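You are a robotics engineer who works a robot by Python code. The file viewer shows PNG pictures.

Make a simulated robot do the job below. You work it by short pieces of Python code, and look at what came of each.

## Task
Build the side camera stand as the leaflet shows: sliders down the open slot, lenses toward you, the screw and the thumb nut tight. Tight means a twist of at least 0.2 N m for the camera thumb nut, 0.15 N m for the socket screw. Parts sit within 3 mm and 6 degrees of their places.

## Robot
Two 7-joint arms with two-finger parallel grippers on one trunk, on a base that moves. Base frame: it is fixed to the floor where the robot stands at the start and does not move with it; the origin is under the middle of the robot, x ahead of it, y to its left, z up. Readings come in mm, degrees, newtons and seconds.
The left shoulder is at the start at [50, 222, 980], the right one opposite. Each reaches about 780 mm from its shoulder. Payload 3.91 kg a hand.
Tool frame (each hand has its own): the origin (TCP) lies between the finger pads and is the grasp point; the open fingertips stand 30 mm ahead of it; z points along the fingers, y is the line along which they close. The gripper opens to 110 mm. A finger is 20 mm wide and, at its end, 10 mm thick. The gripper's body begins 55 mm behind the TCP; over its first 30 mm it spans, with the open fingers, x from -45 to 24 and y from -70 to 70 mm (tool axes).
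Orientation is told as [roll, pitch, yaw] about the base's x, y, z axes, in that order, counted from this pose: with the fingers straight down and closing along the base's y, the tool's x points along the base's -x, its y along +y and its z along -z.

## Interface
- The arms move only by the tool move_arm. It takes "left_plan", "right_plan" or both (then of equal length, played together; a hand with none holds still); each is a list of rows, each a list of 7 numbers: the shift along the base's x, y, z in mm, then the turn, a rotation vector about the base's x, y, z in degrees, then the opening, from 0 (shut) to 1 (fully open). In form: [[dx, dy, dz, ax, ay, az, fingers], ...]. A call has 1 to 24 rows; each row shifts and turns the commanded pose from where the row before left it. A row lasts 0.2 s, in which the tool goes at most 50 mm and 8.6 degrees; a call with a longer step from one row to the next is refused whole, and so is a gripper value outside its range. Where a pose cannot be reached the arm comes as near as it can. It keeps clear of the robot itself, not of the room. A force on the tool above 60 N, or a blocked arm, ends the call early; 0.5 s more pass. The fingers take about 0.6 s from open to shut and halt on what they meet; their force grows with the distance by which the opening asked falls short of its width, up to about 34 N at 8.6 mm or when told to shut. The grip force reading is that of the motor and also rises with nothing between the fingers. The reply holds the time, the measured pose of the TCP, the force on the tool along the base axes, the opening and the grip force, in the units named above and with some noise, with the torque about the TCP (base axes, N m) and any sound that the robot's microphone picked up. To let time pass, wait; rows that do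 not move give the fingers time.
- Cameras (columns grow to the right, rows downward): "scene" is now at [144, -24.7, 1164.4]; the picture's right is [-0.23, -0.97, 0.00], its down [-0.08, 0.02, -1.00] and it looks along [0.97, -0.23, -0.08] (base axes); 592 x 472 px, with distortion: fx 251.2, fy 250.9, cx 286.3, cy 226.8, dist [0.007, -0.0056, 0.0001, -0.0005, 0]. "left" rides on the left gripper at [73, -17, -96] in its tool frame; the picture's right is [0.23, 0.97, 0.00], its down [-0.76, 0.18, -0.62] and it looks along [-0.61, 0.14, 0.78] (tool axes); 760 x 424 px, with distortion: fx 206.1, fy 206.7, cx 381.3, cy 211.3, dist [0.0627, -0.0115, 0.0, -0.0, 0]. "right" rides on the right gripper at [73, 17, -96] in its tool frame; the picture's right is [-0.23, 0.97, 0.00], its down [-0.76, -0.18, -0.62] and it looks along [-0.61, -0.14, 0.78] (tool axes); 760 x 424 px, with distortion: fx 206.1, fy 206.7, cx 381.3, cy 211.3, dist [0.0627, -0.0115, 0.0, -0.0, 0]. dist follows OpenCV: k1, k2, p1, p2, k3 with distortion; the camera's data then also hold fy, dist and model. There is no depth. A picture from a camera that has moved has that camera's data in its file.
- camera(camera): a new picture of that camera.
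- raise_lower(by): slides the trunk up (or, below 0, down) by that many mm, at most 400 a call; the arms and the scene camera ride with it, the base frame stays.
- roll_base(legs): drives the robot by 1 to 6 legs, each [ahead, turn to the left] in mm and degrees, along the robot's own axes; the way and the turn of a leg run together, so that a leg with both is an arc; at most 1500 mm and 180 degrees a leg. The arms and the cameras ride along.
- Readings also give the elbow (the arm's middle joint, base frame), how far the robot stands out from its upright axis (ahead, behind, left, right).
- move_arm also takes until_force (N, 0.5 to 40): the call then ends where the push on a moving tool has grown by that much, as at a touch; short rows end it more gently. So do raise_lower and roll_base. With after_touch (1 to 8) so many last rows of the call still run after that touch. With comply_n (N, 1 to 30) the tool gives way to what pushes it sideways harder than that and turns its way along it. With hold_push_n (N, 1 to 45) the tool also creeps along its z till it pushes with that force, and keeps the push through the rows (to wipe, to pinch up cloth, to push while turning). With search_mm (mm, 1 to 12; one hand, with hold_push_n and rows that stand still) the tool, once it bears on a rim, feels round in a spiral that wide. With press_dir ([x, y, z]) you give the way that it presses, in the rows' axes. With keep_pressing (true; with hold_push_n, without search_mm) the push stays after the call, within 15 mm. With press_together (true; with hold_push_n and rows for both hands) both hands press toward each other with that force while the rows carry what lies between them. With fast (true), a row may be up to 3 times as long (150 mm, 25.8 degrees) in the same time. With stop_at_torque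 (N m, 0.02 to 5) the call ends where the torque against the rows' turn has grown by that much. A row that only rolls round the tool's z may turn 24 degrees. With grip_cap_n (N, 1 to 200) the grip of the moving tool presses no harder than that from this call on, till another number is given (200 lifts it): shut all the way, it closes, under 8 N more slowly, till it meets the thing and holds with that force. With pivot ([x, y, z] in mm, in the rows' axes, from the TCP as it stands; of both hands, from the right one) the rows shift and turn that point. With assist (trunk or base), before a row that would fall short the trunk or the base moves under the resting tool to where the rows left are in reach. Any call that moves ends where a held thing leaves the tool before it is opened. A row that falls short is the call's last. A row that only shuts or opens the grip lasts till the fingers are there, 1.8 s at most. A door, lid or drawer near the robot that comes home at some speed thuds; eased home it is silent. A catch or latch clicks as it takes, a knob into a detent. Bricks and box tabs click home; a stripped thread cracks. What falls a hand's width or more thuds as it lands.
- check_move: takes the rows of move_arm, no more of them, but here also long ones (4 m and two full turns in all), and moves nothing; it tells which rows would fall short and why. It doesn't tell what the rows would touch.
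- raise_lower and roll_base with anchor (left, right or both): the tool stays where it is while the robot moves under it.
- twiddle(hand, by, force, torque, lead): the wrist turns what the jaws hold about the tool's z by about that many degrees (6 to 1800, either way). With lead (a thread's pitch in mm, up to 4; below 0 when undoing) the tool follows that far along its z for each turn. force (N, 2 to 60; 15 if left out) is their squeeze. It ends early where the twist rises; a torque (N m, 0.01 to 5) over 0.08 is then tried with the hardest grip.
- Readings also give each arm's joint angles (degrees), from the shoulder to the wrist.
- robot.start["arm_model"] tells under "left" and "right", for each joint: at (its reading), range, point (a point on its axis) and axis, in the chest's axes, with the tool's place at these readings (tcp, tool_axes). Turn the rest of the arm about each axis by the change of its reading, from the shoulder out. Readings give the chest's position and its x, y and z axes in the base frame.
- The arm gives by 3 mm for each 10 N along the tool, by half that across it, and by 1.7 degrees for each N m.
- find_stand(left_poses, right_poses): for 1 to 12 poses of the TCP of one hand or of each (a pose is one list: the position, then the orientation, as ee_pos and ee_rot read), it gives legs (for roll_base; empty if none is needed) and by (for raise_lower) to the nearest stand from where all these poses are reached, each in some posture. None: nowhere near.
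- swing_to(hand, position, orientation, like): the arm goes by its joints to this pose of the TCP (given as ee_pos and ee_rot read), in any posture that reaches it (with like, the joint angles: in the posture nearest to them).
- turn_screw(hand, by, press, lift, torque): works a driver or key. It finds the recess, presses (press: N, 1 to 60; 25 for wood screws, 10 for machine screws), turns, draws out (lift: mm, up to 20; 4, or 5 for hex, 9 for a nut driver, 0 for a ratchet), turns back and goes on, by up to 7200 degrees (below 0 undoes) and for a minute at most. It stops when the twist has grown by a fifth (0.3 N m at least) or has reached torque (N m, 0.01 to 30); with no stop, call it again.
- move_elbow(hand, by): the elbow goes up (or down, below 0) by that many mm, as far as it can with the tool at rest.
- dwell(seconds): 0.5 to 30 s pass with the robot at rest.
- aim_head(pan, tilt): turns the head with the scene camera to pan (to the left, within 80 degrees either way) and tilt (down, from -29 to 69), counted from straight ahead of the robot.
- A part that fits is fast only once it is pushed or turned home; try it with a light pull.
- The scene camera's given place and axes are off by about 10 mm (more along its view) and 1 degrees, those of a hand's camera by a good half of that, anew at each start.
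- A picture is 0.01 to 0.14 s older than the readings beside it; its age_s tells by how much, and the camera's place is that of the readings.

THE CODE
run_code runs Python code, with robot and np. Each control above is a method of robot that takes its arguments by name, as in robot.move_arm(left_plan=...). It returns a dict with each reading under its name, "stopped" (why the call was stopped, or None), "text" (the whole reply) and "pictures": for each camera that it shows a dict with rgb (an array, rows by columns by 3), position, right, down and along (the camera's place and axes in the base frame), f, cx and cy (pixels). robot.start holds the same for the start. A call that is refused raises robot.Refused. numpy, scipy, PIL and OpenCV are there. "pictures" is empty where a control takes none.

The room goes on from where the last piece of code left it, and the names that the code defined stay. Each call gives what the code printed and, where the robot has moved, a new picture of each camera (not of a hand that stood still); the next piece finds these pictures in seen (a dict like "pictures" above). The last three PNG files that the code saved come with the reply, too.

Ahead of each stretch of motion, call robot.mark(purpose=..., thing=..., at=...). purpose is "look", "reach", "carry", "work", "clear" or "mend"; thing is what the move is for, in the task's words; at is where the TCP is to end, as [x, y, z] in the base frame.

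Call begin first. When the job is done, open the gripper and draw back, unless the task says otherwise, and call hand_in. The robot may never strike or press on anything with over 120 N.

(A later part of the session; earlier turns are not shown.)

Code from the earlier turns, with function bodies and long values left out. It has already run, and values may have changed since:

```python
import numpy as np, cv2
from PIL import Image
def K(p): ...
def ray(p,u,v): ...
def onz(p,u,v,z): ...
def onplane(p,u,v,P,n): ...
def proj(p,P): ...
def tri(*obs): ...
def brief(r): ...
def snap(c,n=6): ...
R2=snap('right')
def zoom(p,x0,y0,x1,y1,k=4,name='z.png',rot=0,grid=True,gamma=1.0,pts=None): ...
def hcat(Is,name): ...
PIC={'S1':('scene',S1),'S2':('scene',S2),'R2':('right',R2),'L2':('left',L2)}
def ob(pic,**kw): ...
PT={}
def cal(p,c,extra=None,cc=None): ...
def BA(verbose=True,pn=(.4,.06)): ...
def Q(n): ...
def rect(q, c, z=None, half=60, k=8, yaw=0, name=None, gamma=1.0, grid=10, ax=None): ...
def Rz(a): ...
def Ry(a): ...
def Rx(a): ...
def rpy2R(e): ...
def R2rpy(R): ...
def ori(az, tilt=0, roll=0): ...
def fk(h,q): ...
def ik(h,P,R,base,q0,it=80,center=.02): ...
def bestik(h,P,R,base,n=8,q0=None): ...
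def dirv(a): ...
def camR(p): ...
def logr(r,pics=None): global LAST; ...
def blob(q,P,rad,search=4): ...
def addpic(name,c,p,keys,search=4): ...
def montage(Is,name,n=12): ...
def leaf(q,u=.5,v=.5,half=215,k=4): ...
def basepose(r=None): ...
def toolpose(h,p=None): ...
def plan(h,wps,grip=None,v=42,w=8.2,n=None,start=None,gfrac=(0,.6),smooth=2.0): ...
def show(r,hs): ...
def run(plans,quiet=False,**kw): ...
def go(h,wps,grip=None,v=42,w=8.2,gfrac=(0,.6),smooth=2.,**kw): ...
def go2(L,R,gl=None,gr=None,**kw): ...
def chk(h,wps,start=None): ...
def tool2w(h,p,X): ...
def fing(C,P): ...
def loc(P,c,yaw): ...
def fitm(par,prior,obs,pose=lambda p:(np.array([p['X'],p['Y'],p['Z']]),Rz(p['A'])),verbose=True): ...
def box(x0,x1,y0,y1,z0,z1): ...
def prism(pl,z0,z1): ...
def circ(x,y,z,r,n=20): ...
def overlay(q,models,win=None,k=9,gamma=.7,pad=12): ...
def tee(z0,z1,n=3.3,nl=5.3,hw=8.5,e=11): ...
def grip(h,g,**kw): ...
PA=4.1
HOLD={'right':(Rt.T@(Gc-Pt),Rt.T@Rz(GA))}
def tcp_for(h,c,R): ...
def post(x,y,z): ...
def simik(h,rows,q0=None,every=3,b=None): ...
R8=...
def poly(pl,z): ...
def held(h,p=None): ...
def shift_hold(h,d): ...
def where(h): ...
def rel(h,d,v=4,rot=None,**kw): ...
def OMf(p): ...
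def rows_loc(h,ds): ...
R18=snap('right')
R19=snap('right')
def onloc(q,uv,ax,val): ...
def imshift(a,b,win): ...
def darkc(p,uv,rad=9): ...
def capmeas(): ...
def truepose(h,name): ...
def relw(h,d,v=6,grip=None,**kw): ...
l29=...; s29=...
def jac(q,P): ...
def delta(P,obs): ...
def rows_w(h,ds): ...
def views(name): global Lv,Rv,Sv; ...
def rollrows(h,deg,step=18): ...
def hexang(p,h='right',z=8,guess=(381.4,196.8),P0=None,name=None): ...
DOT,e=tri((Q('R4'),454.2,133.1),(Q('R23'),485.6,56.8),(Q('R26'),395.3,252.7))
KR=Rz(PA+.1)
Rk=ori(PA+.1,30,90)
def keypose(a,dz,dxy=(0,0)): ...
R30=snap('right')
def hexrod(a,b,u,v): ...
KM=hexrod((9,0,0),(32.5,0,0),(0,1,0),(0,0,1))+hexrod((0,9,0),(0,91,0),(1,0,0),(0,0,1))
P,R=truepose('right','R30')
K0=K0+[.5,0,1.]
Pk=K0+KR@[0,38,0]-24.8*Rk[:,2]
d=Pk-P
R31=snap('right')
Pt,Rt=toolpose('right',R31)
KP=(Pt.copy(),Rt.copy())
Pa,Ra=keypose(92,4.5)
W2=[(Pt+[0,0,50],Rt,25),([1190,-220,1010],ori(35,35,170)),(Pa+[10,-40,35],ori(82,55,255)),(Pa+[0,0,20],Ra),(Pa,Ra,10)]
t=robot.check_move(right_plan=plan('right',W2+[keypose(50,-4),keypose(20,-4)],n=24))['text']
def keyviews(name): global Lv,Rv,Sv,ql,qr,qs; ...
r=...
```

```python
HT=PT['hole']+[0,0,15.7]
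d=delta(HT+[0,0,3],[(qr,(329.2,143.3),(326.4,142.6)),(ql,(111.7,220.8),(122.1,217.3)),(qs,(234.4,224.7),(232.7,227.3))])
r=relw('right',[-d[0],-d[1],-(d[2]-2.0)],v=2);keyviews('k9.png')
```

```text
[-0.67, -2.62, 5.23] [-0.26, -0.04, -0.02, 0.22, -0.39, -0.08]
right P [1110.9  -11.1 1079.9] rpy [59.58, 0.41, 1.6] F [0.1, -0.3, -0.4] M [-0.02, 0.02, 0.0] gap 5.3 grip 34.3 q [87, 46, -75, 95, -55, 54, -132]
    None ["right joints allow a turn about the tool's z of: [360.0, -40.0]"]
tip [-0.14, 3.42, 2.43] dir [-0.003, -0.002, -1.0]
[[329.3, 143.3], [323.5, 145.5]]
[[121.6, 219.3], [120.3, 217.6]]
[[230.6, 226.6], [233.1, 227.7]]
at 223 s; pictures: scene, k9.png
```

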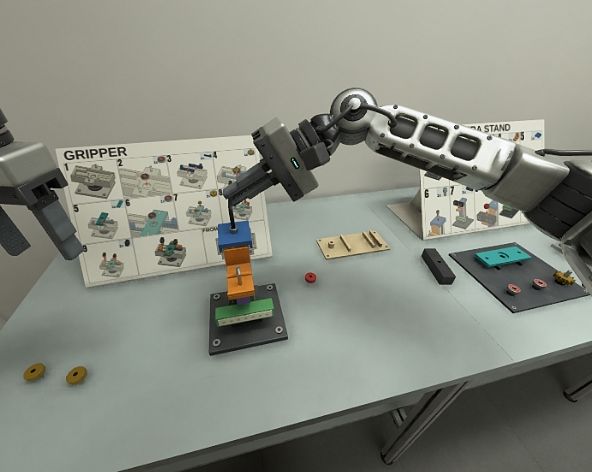

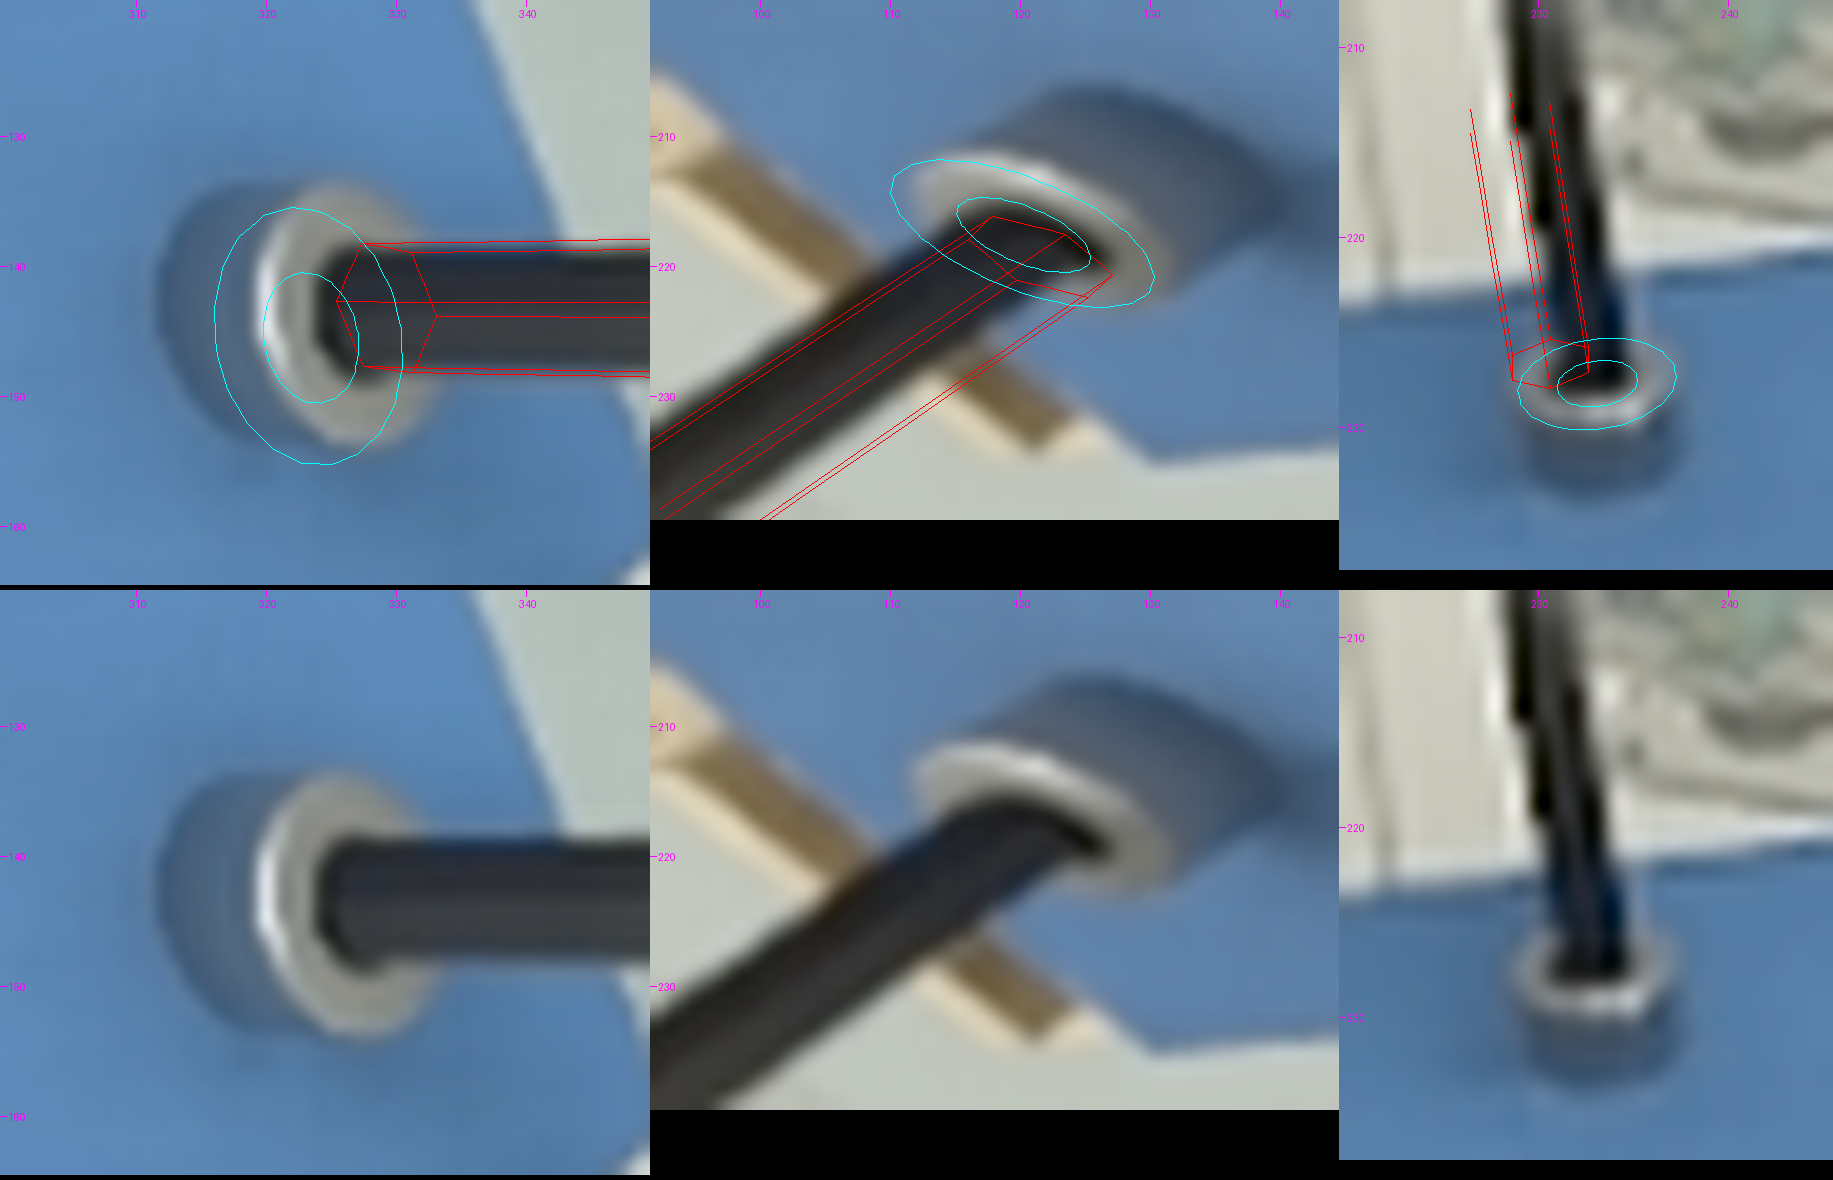

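```python
d=delta(HT+[0,0,1],[(qr,(329.2,143.3),(326.5,143.7)),(ql,(118.6,218.9),(122.0,217.3)),(qs,(232.6,225.6),(232.7,227.3))])
z0=toolpose('right')[0][2]-d[2];print('TCP z at rim',z0)
r=run({'right':rows_w('right',[(-d[0],-d[1],-.6)]+[(0,0,-.6)]*13)},until_force=2);keyviews('k10.png')
```

```text
[-0.28, 0.03, 2.66] [-0.05, -0.0, -0.04, 0.26, -0.14, 0.4]
TCP z at rim 1077.2161323285395
right P [1112.4  -11.8 1072.6] rpy [59.56, 0.46, 1.54] F [0.6, 0.4, 0.4] M [0.02, 0.02, 0.01] gap 5.3 grip 33.6 q [86, 46, -75, 95, -55, 54, -132]
    stopped in row 12 (right hand): the force on the tool changed by as much as was asked; the commanded pose now lies on the row's line, as far along as the tool got ["right joints allow a turn about the tool's z of: [360.0, -40.0]", "stopped in row 12 (right hand): the force on the tool changed by as much as was asked; the commanded pose now lies on the row's line, as far along as the tool got"]
tip [1.25, 2.76, -4.81] dir [-0.004, -0.002, -1.0]
[[329.3, 143.3], [331.1, 143.1]]
[[130.5, 214.9], [120.3, 217.6]]
[[231.7, 229.9], [233.1, 227.7]]
at 226 s; pictures: scene, right, k10.png
```

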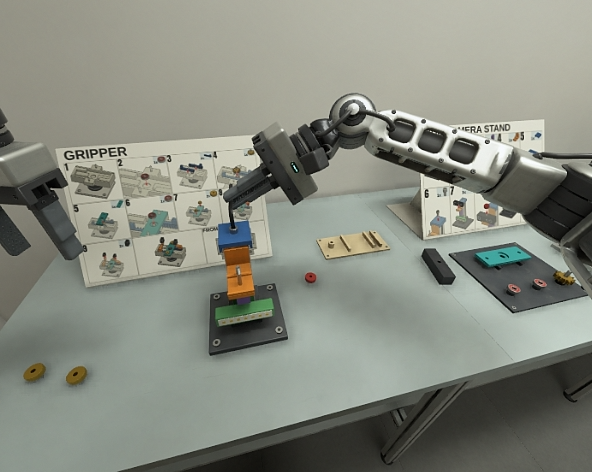

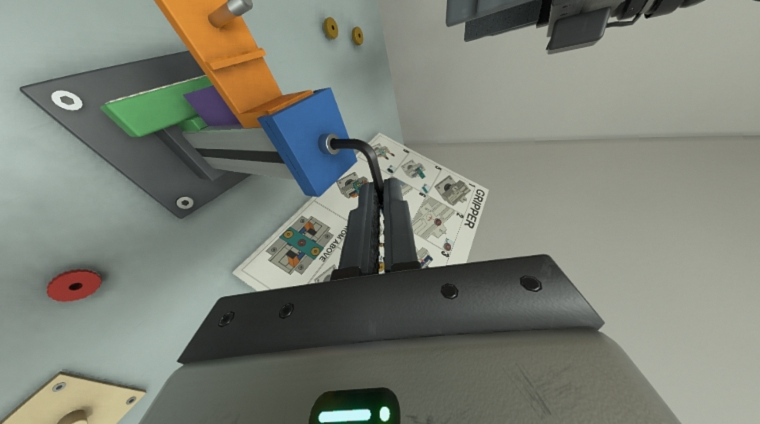

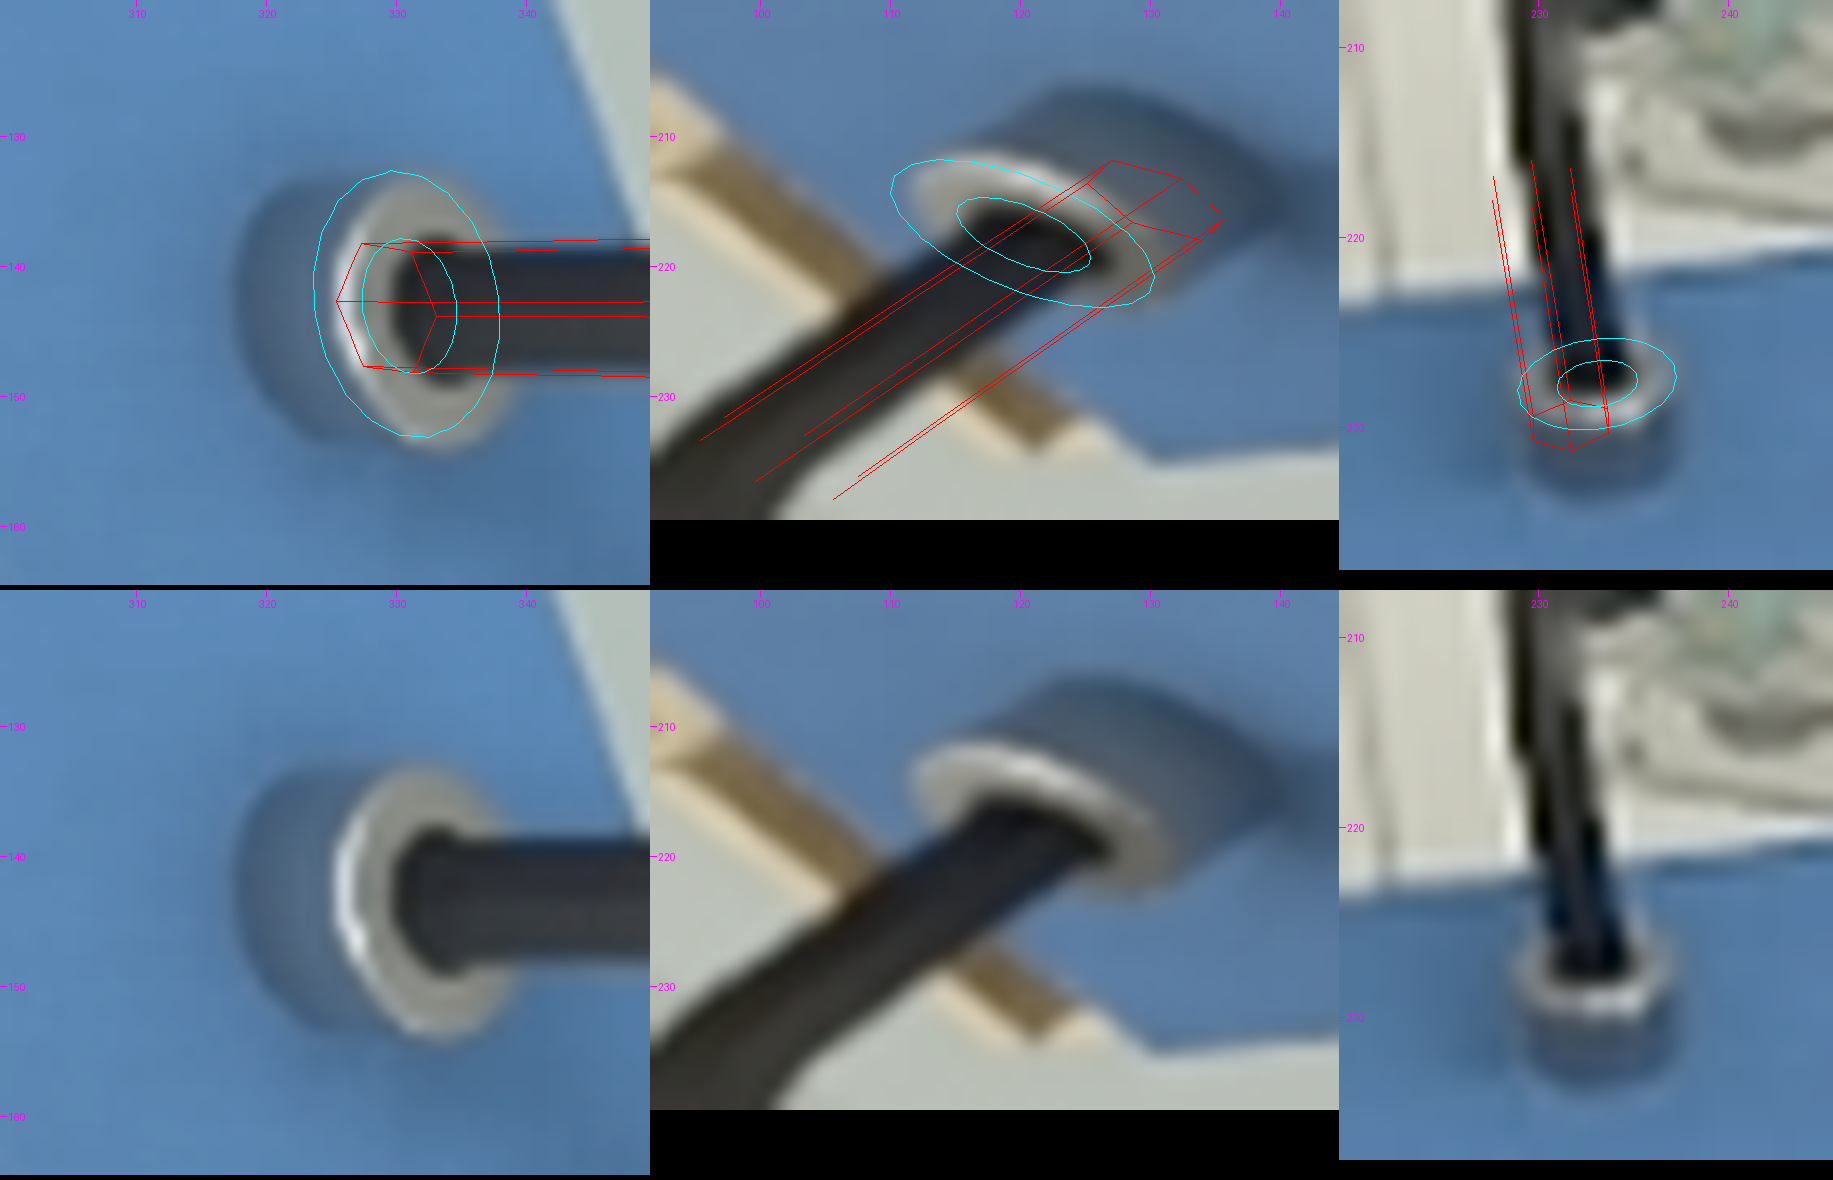

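```python
robot.mark(purpose="work",thing="socket screw",at=keypose(70,-4.5)[0].tolist())
P,R=toolpose('right');c,Rh=held('right');PIV=R.T@(c+Rh@[30,0,0]+[0,-1.5,0]-P);print(PIV)
def keyturn(deg,step,tq):
    P,R=toolpose('right');r=run({'right':rollrows('right',deg,step)},pivot=(R@PIV).tolist(),stop_at_torque=tq)
    P,R=toolpose('right');print('  twist about screw %.3f'%(r['right_moment'][2]+np.cross(-R@PIV/1000,r['right_wrist_force'])[2]));return r
r=keyturn(24,1.2,.25);keyviews('k11.png')
```

```text
[ 37.4 -26.4  41.1]
right P [1106.3  -19.5 1074.3] rpy [59.7, -0.78, -12.47] F [-0.2, 1.0, -0.9] M [-0.03, -0.13, 0.07] gap 5.3 grip 33.9 q [90, 52, -81, 108, -71, 41, -109]
    stopped in row 14 (right hand): the torque grew by the amount asked; the commanded pose is now the measured one ["right joints allow a turn about the tool's z of: [350.0, -60.0]", 'stopped in row 14 (right hand): the torque grew by the amount asked; the commanded pose is now the measured one']
  twist about screw 0.095
tip [2.82, 3.62, -3.83] dir [0.018, -0.003, -1.0]
[[329.3, 143.3], [328.3, 143.2]]
[[131.9, 217.0], [120.3, 217.6]]
[[231.1, 228.8], [233.1, 227.7]]
at 230 s; pictures: scene, right, k11.png
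```

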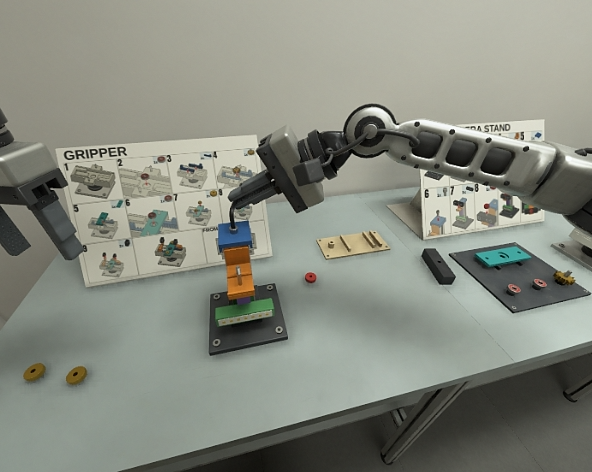

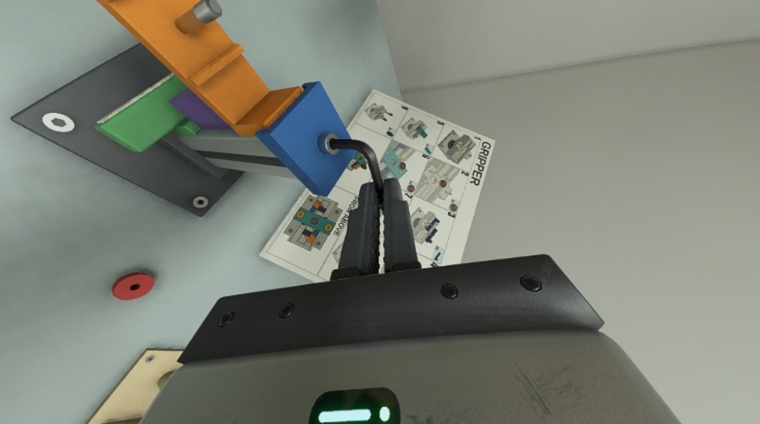

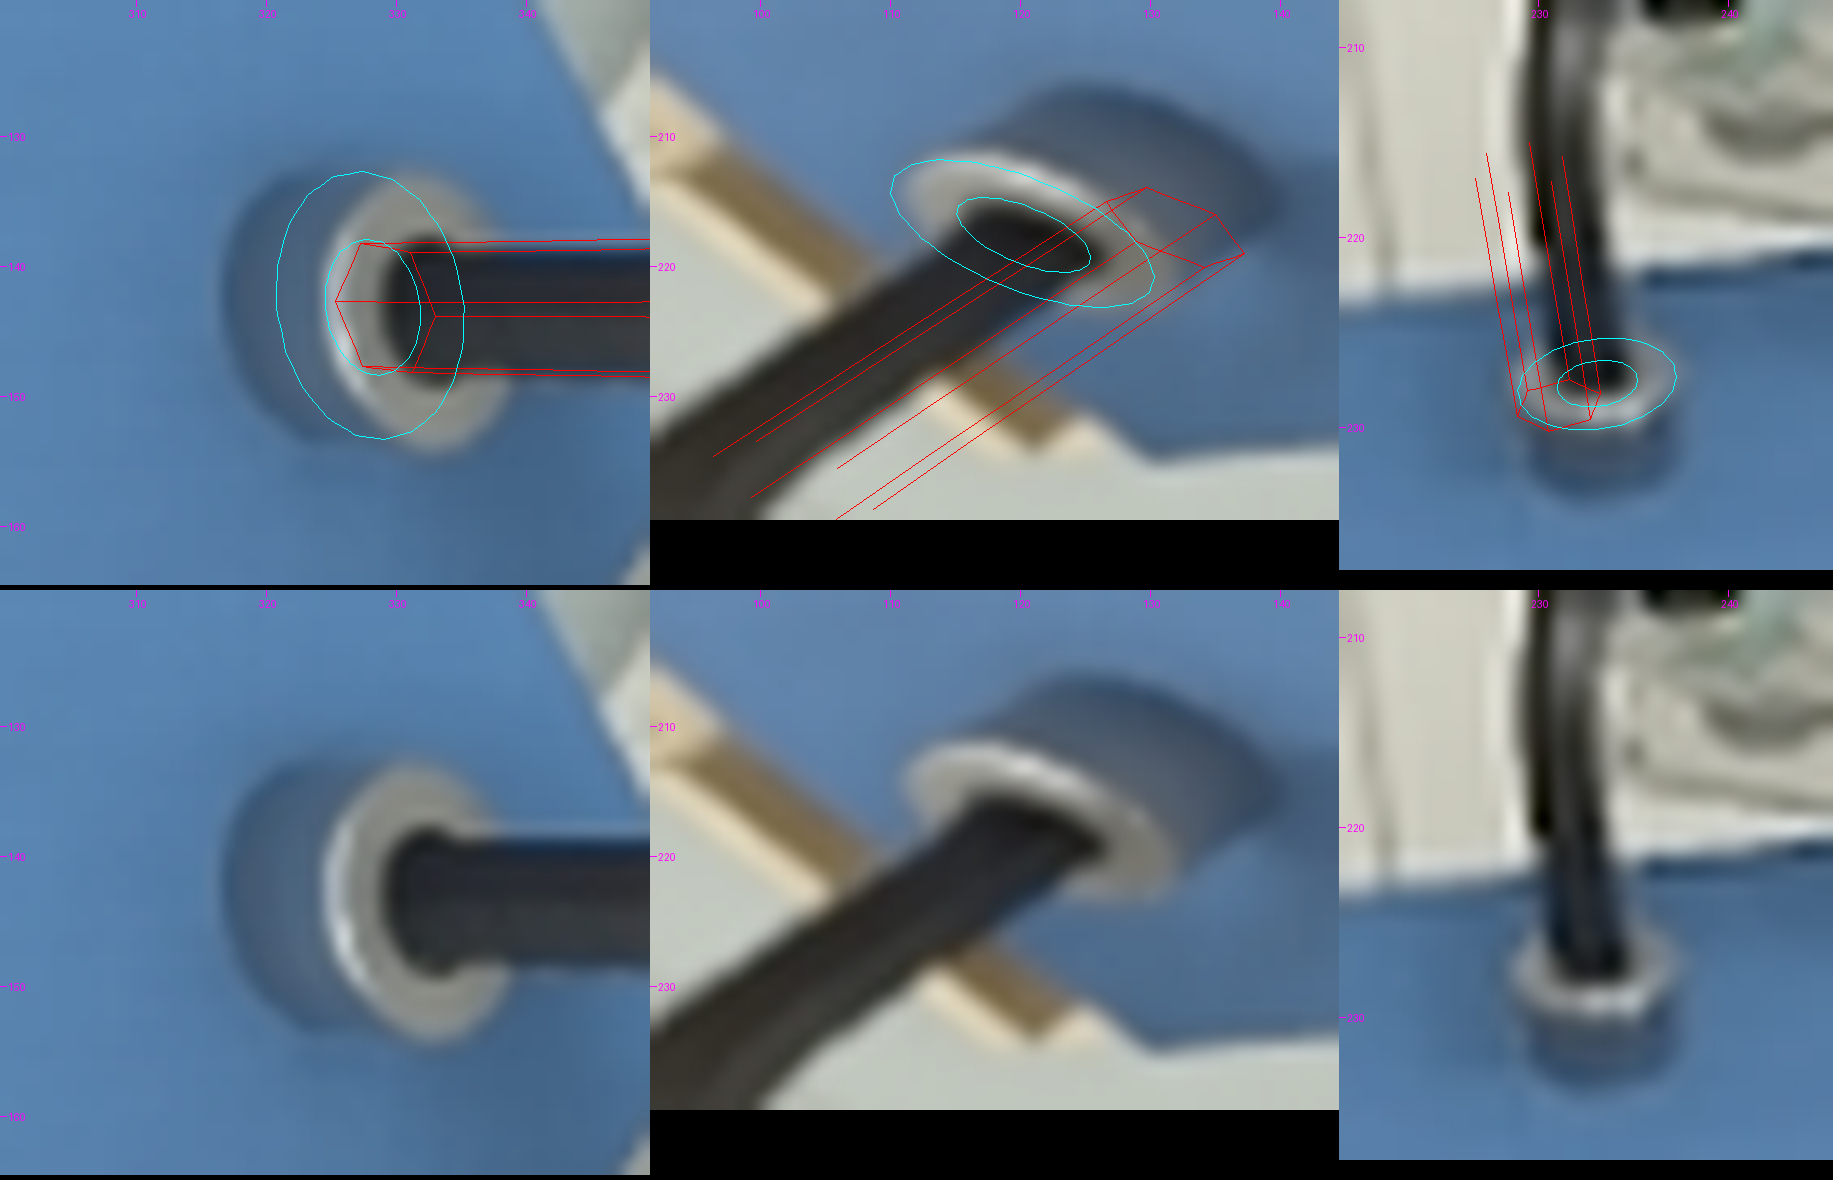

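```python
r=keyturn(2.5,.5,.35)
```

```text
right P [1105.1  -19.1 1073.2] rpy [59.51, -0.96, -14.24] F [1.7, 0.7, -0.3] M [-0.02, -0.3, 0.26] gap 5.4 grip 33.9 q [91, 53, -82, 109, -74, 40, -105]
    None ["right joints allow a turn about the tool's z of: [350.0, -70.0]"]
  twist about screw 0.333
at 232 s; pictures: scene
```

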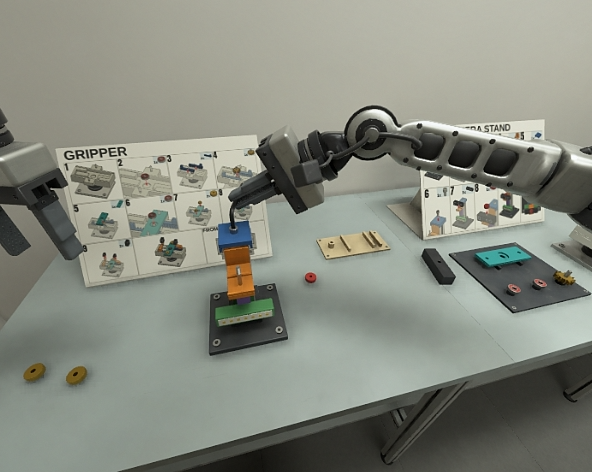

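```python
robot.mark(purpose="carry",thing="hex key",at=KP[0].tolist())
P,R=toolpose('right')
r=run({'right':[[0,0,0,0,.2,1.,0]]*4},pivot=(R@PIV).tolist())
r=relw('right',[0,0,10],v=2,until_force=5);keyviews('k12.png')
# camera part
CMc=np.r_[PT['cam'][:2],820]
hcat([rect(q,PT['cam'],half=60,k=4,yaw=0,gamma=.6) for q in(Q('R23'),Q('R17'),cal(R8,'right'),Q('R3'))],'m1.png')
hcat([zoom(R19,450,0,580,50,8,None,gamma=.5),zoom(R18,395,0,445,45,10,None,gamma=.5),zoom(R2,335,198,365,240,10,None,gamma=.5)],'m2.png')
```

```text
right P [1106.7  -16.8 1073.3] rpy [59.53, -0.11, -10.91] F [2.2, 0.8, -1.7] M [-0.02, -0.11, -0.05] gap 5.3 grip 33.7 q [90, 51, -80, 106, -69, 42, -112]
    None ["right joints allow a turn about the tool's z of: [350.0, -60.0]"]
right P [1106.6  -18.3 1082.2] rpy [59.55, 0.14, -10.83] F [0.1, -0.7, -0.5] M [-0.04, -0.03, -0.02] gap 5.3 grip 34.2 q [90, 51, -79, 106, -68, 44, -112]
    None ["right joints allow a turn about the tool's z of: [350.0, -60.0]"]
tip [1.49, 3.91, 4.55] dir [0.002, -0.002, -1.0]
[[329.2, 143.3], [320.0, 144.8]]
[[121.3, 222.5], [120.3, 217.6]]
[[230.1, 224.9], [233.1, 227.7]]
at 235 s; pictures: scene, right, k12.png, m1.png, m2.png
```

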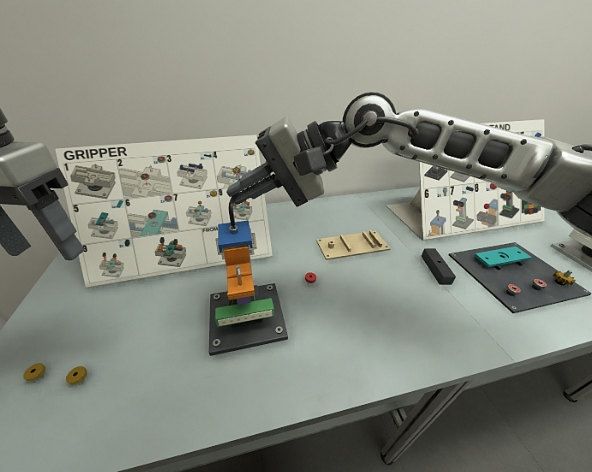

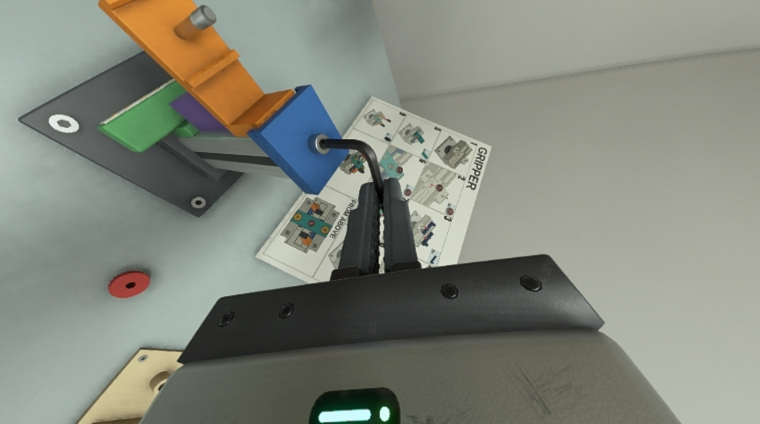

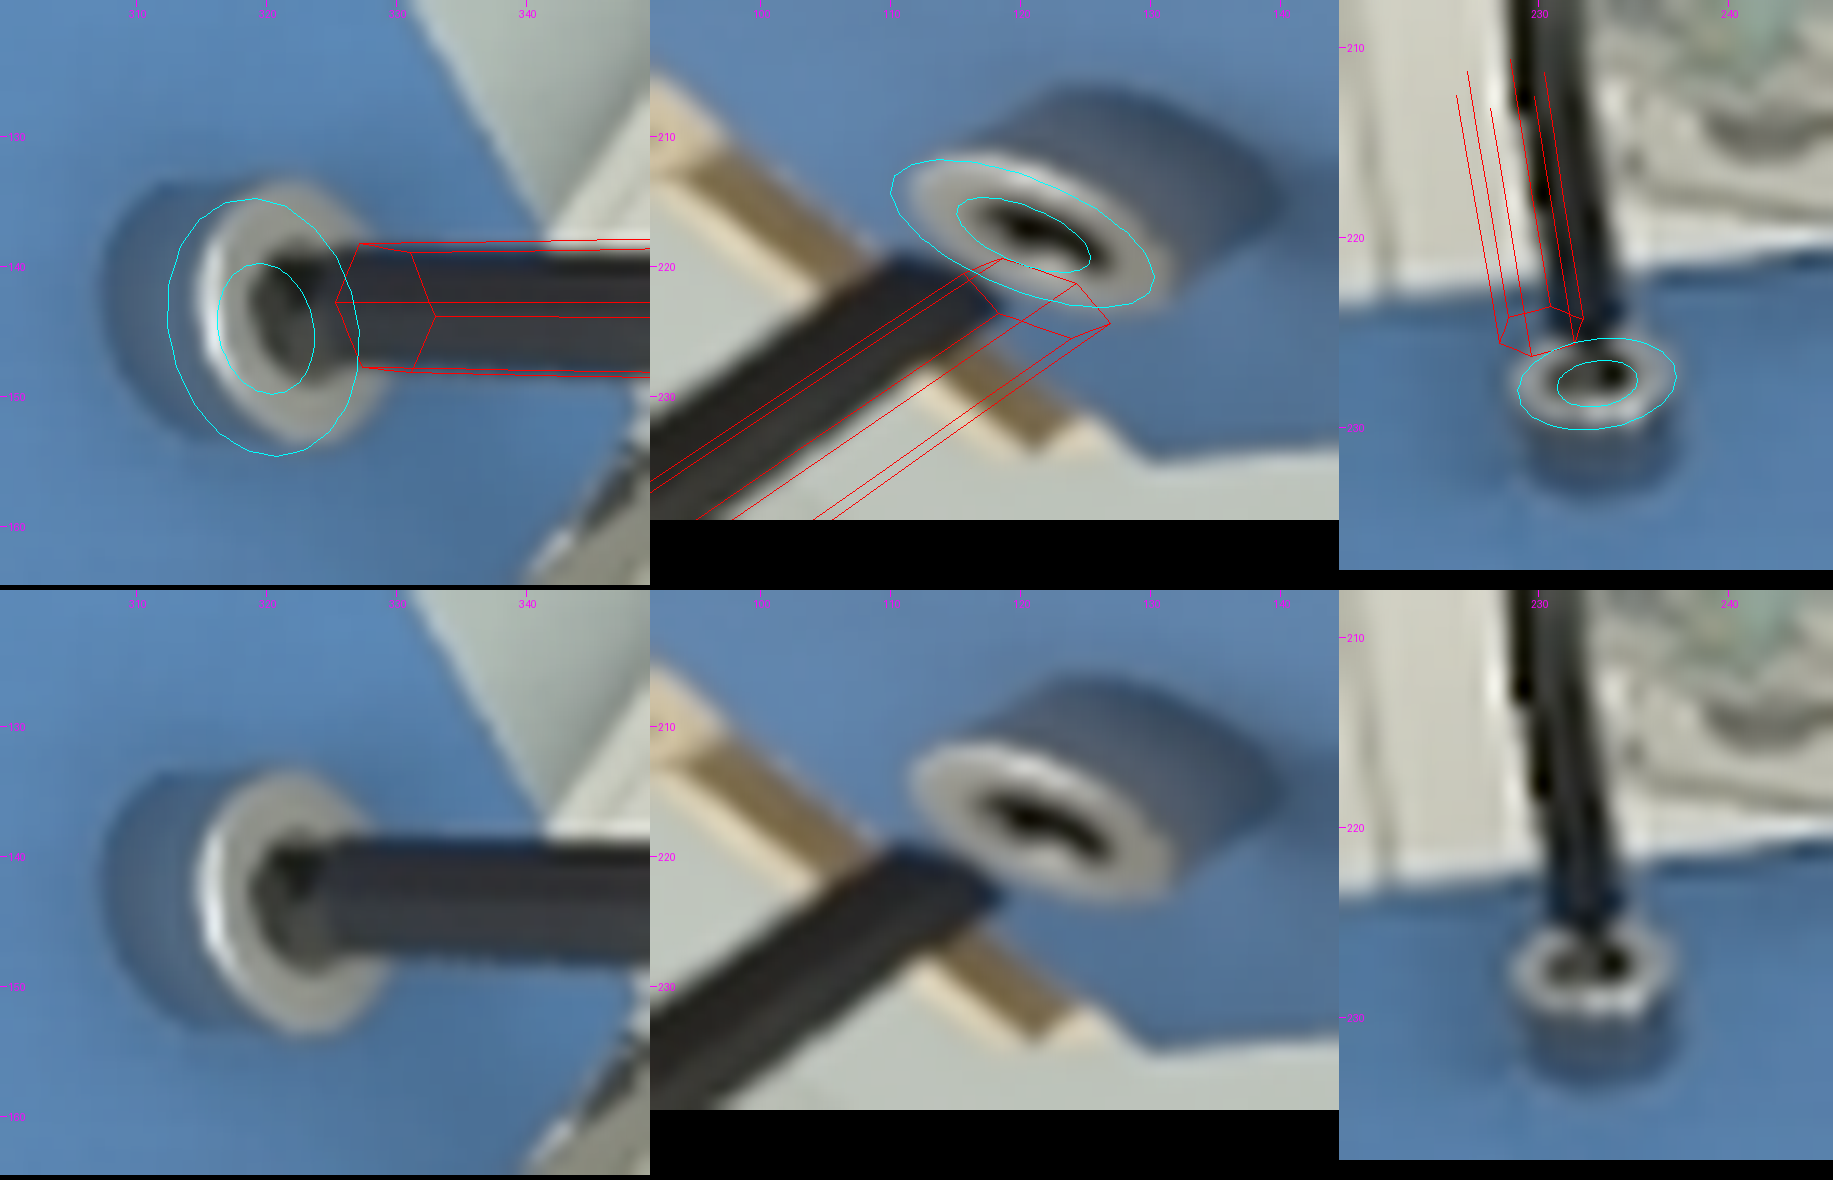

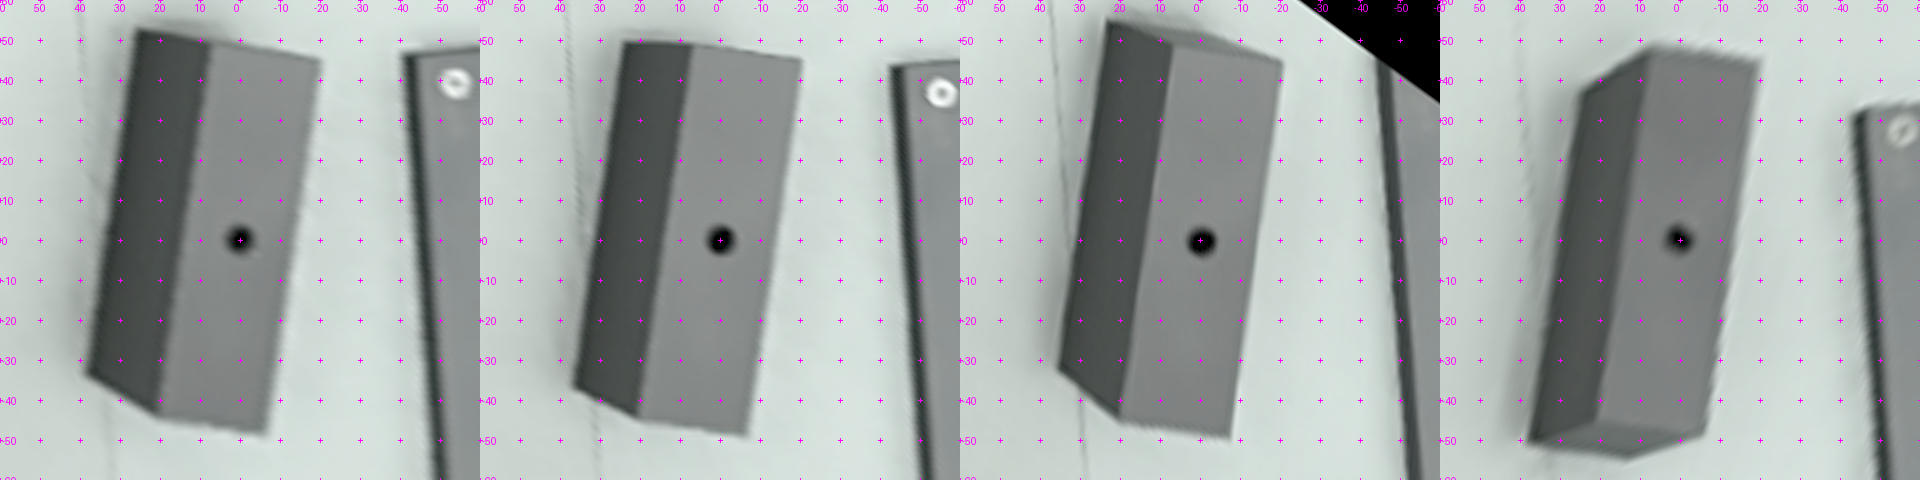

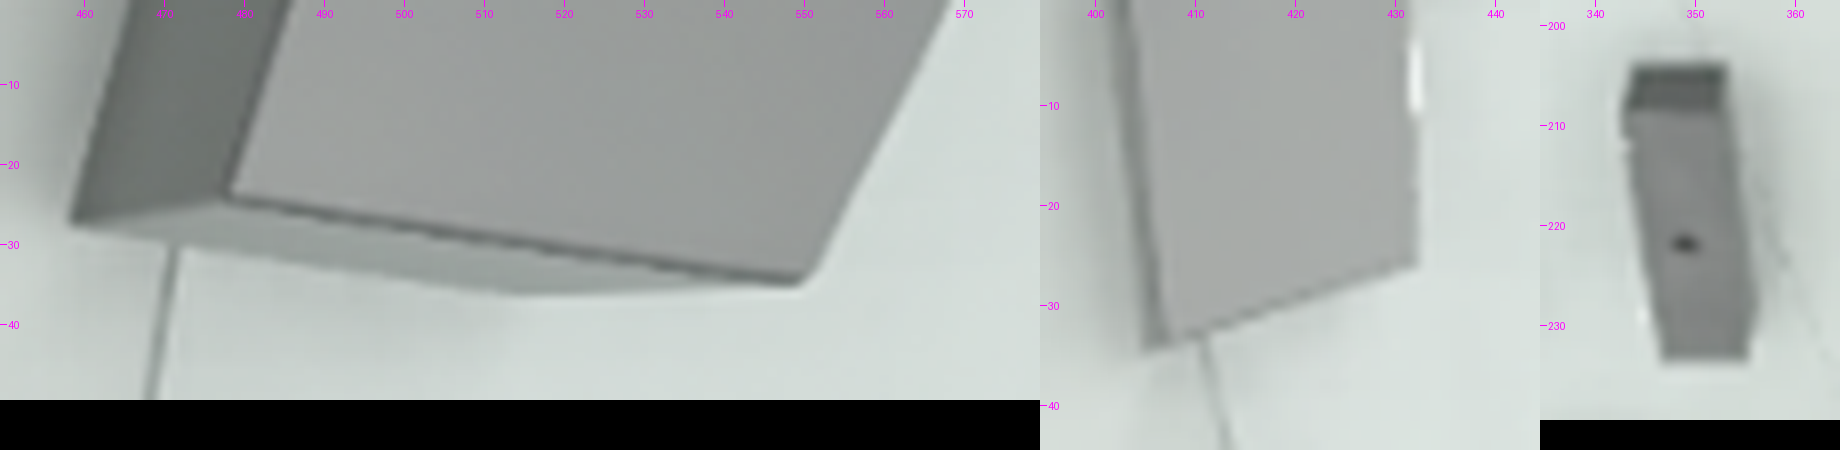

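```python
P,R=toolpose('right')
W3=[(P+[0,0,18],R,18),(P+[12,-45,30],ori(75,55,255)),([1190,-220,1010],ori(35,35,170)),(KP[0]+[0,0,50],KP[1]),(KP[0]+[0,0,5],KP[1],18)]
t=robot.check_move(right_plan=plan('right',W3,n=24))['text'];print(t)
if t.startswith('every'):
    r=go('right',W3)
    if not r['stopped']: r=run({'right':rows_w('right',[(0,0,-1.)]*8)},until_force=2)
    print(KP[0]);R32=snap('right');L32=snap('left');S32=snap('scene')
    overlay(cal(R32,'right'),[(KM,K0,KR)],(310,115,420,250),7).save('k13.png')
```

```text
every row is in reach
right P [1219.6 -310.6  867.3] rpy [-30.4, -0.37, 94.07] F [0.0, 0.7, -0.4] M [0.0, 0.02, 0.02] gap 5.3 grip 34.4 q [85, 64, -100, 91, -113, 51, 133]
    None ["right joints allow a turn about the tool's z of: [40.0, -310.0]"]
right P [1219.6 -309.7  864.5] rpy [-30.36, -0.51, 94.02] F [0.5, -0.3, 0.4] M [0.06, 0.0, 0.03] gap 5.3 grip 33.9 q [84, 63, -100, 91, -113, 51, 133]
    stopped in row 8 (right hand): the force on the tool changed by as much as was asked; the commanded pose now lies on the row's line, as far along as the tool got ["right joints allow a turn about the tool's z of: [40.0, -310.0]", "stopped in row 8 (right hand): the force on the tool changed by as much as was asked; the commanded pose now lies on the row's line, as far along as the tool got"]
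[1218.9 -310.1  862.9]
at 245 s; pictures: scene, right, k13.png
```

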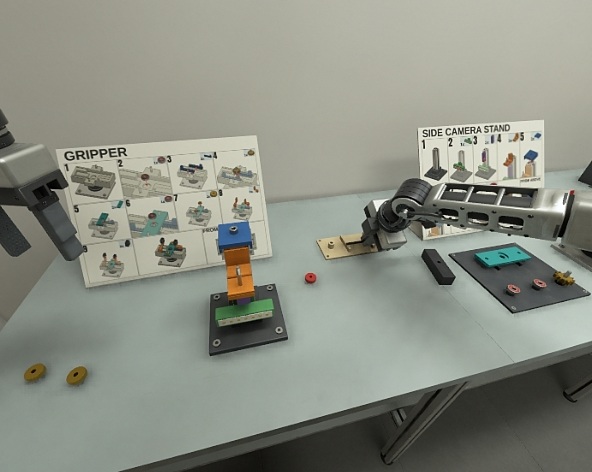

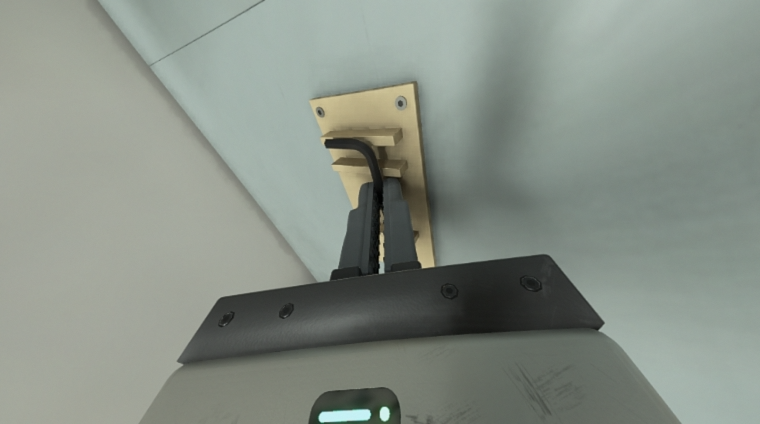

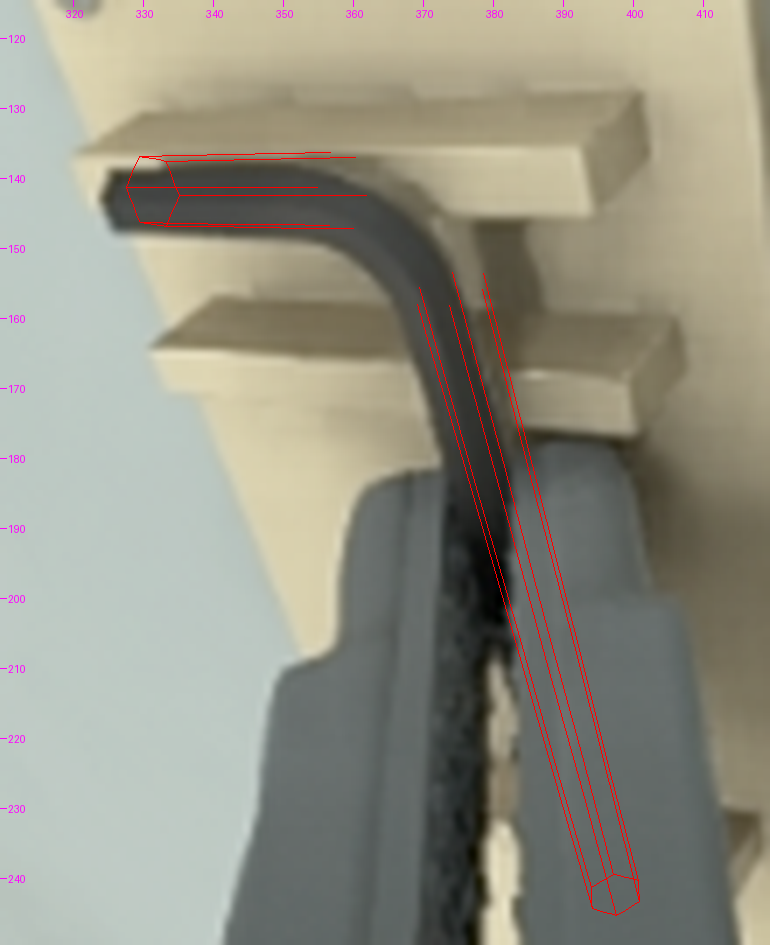

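```python
P,R=toolpose('right');CA=-8.0;Rc=ori(270+CA,0);Pcam=CMc+[0,0,35]
W4=[(P-35*R[:,2],R,18),([1160,-380,945],ori(PA,12,175)),(Pcam+[0,0,70],Rc),(Pcam+[0,0,32],Rc,20)]
t=robot.check_move(right_plan=plan('right',W4+[(Pcam,Rc)],n=24))['text'];print(t)
if t.startswith('every'):
    robot.mark(purpose="clear",thing="hex key",at=(P-35*R[:,2]).tolist())
    r=grip('right',.125,quiet=True)
    robot.mark(purpose="reach",thing="camera",at=Pcam.tolist())
    r=go('right',W4,1.,gfrac=(.25,.75))
    R33=snap('right');CMM=box(-47.5,47.5,-13.75,13.75,0,24)+circ(0,0,24,3.5)
    hcat([overlay(cal(R33,'right'),[(CMM,CMc,Rz(CA))],k=7,pad=25),rect(cal(R33,'right'),PT['cam'],half=55,k=7,yaw=CA,gamma=.6)],'m3.png')
```

```text
every row is in reach
right P [1128.4 -447.1  887.4] rpy [-0.03, -0.09, -98.15] F [-1.1, 0.3, 0.0] M [-0.01, 0.0, 0.02] gap 108.2 grip 0.0 q [91, 73, -100, 79, -88, 81, -67]
    None ["right joints allow a turn about the tool's z of: [240.0, -100.0]"]
at 251 s; pictures: scene, right
```

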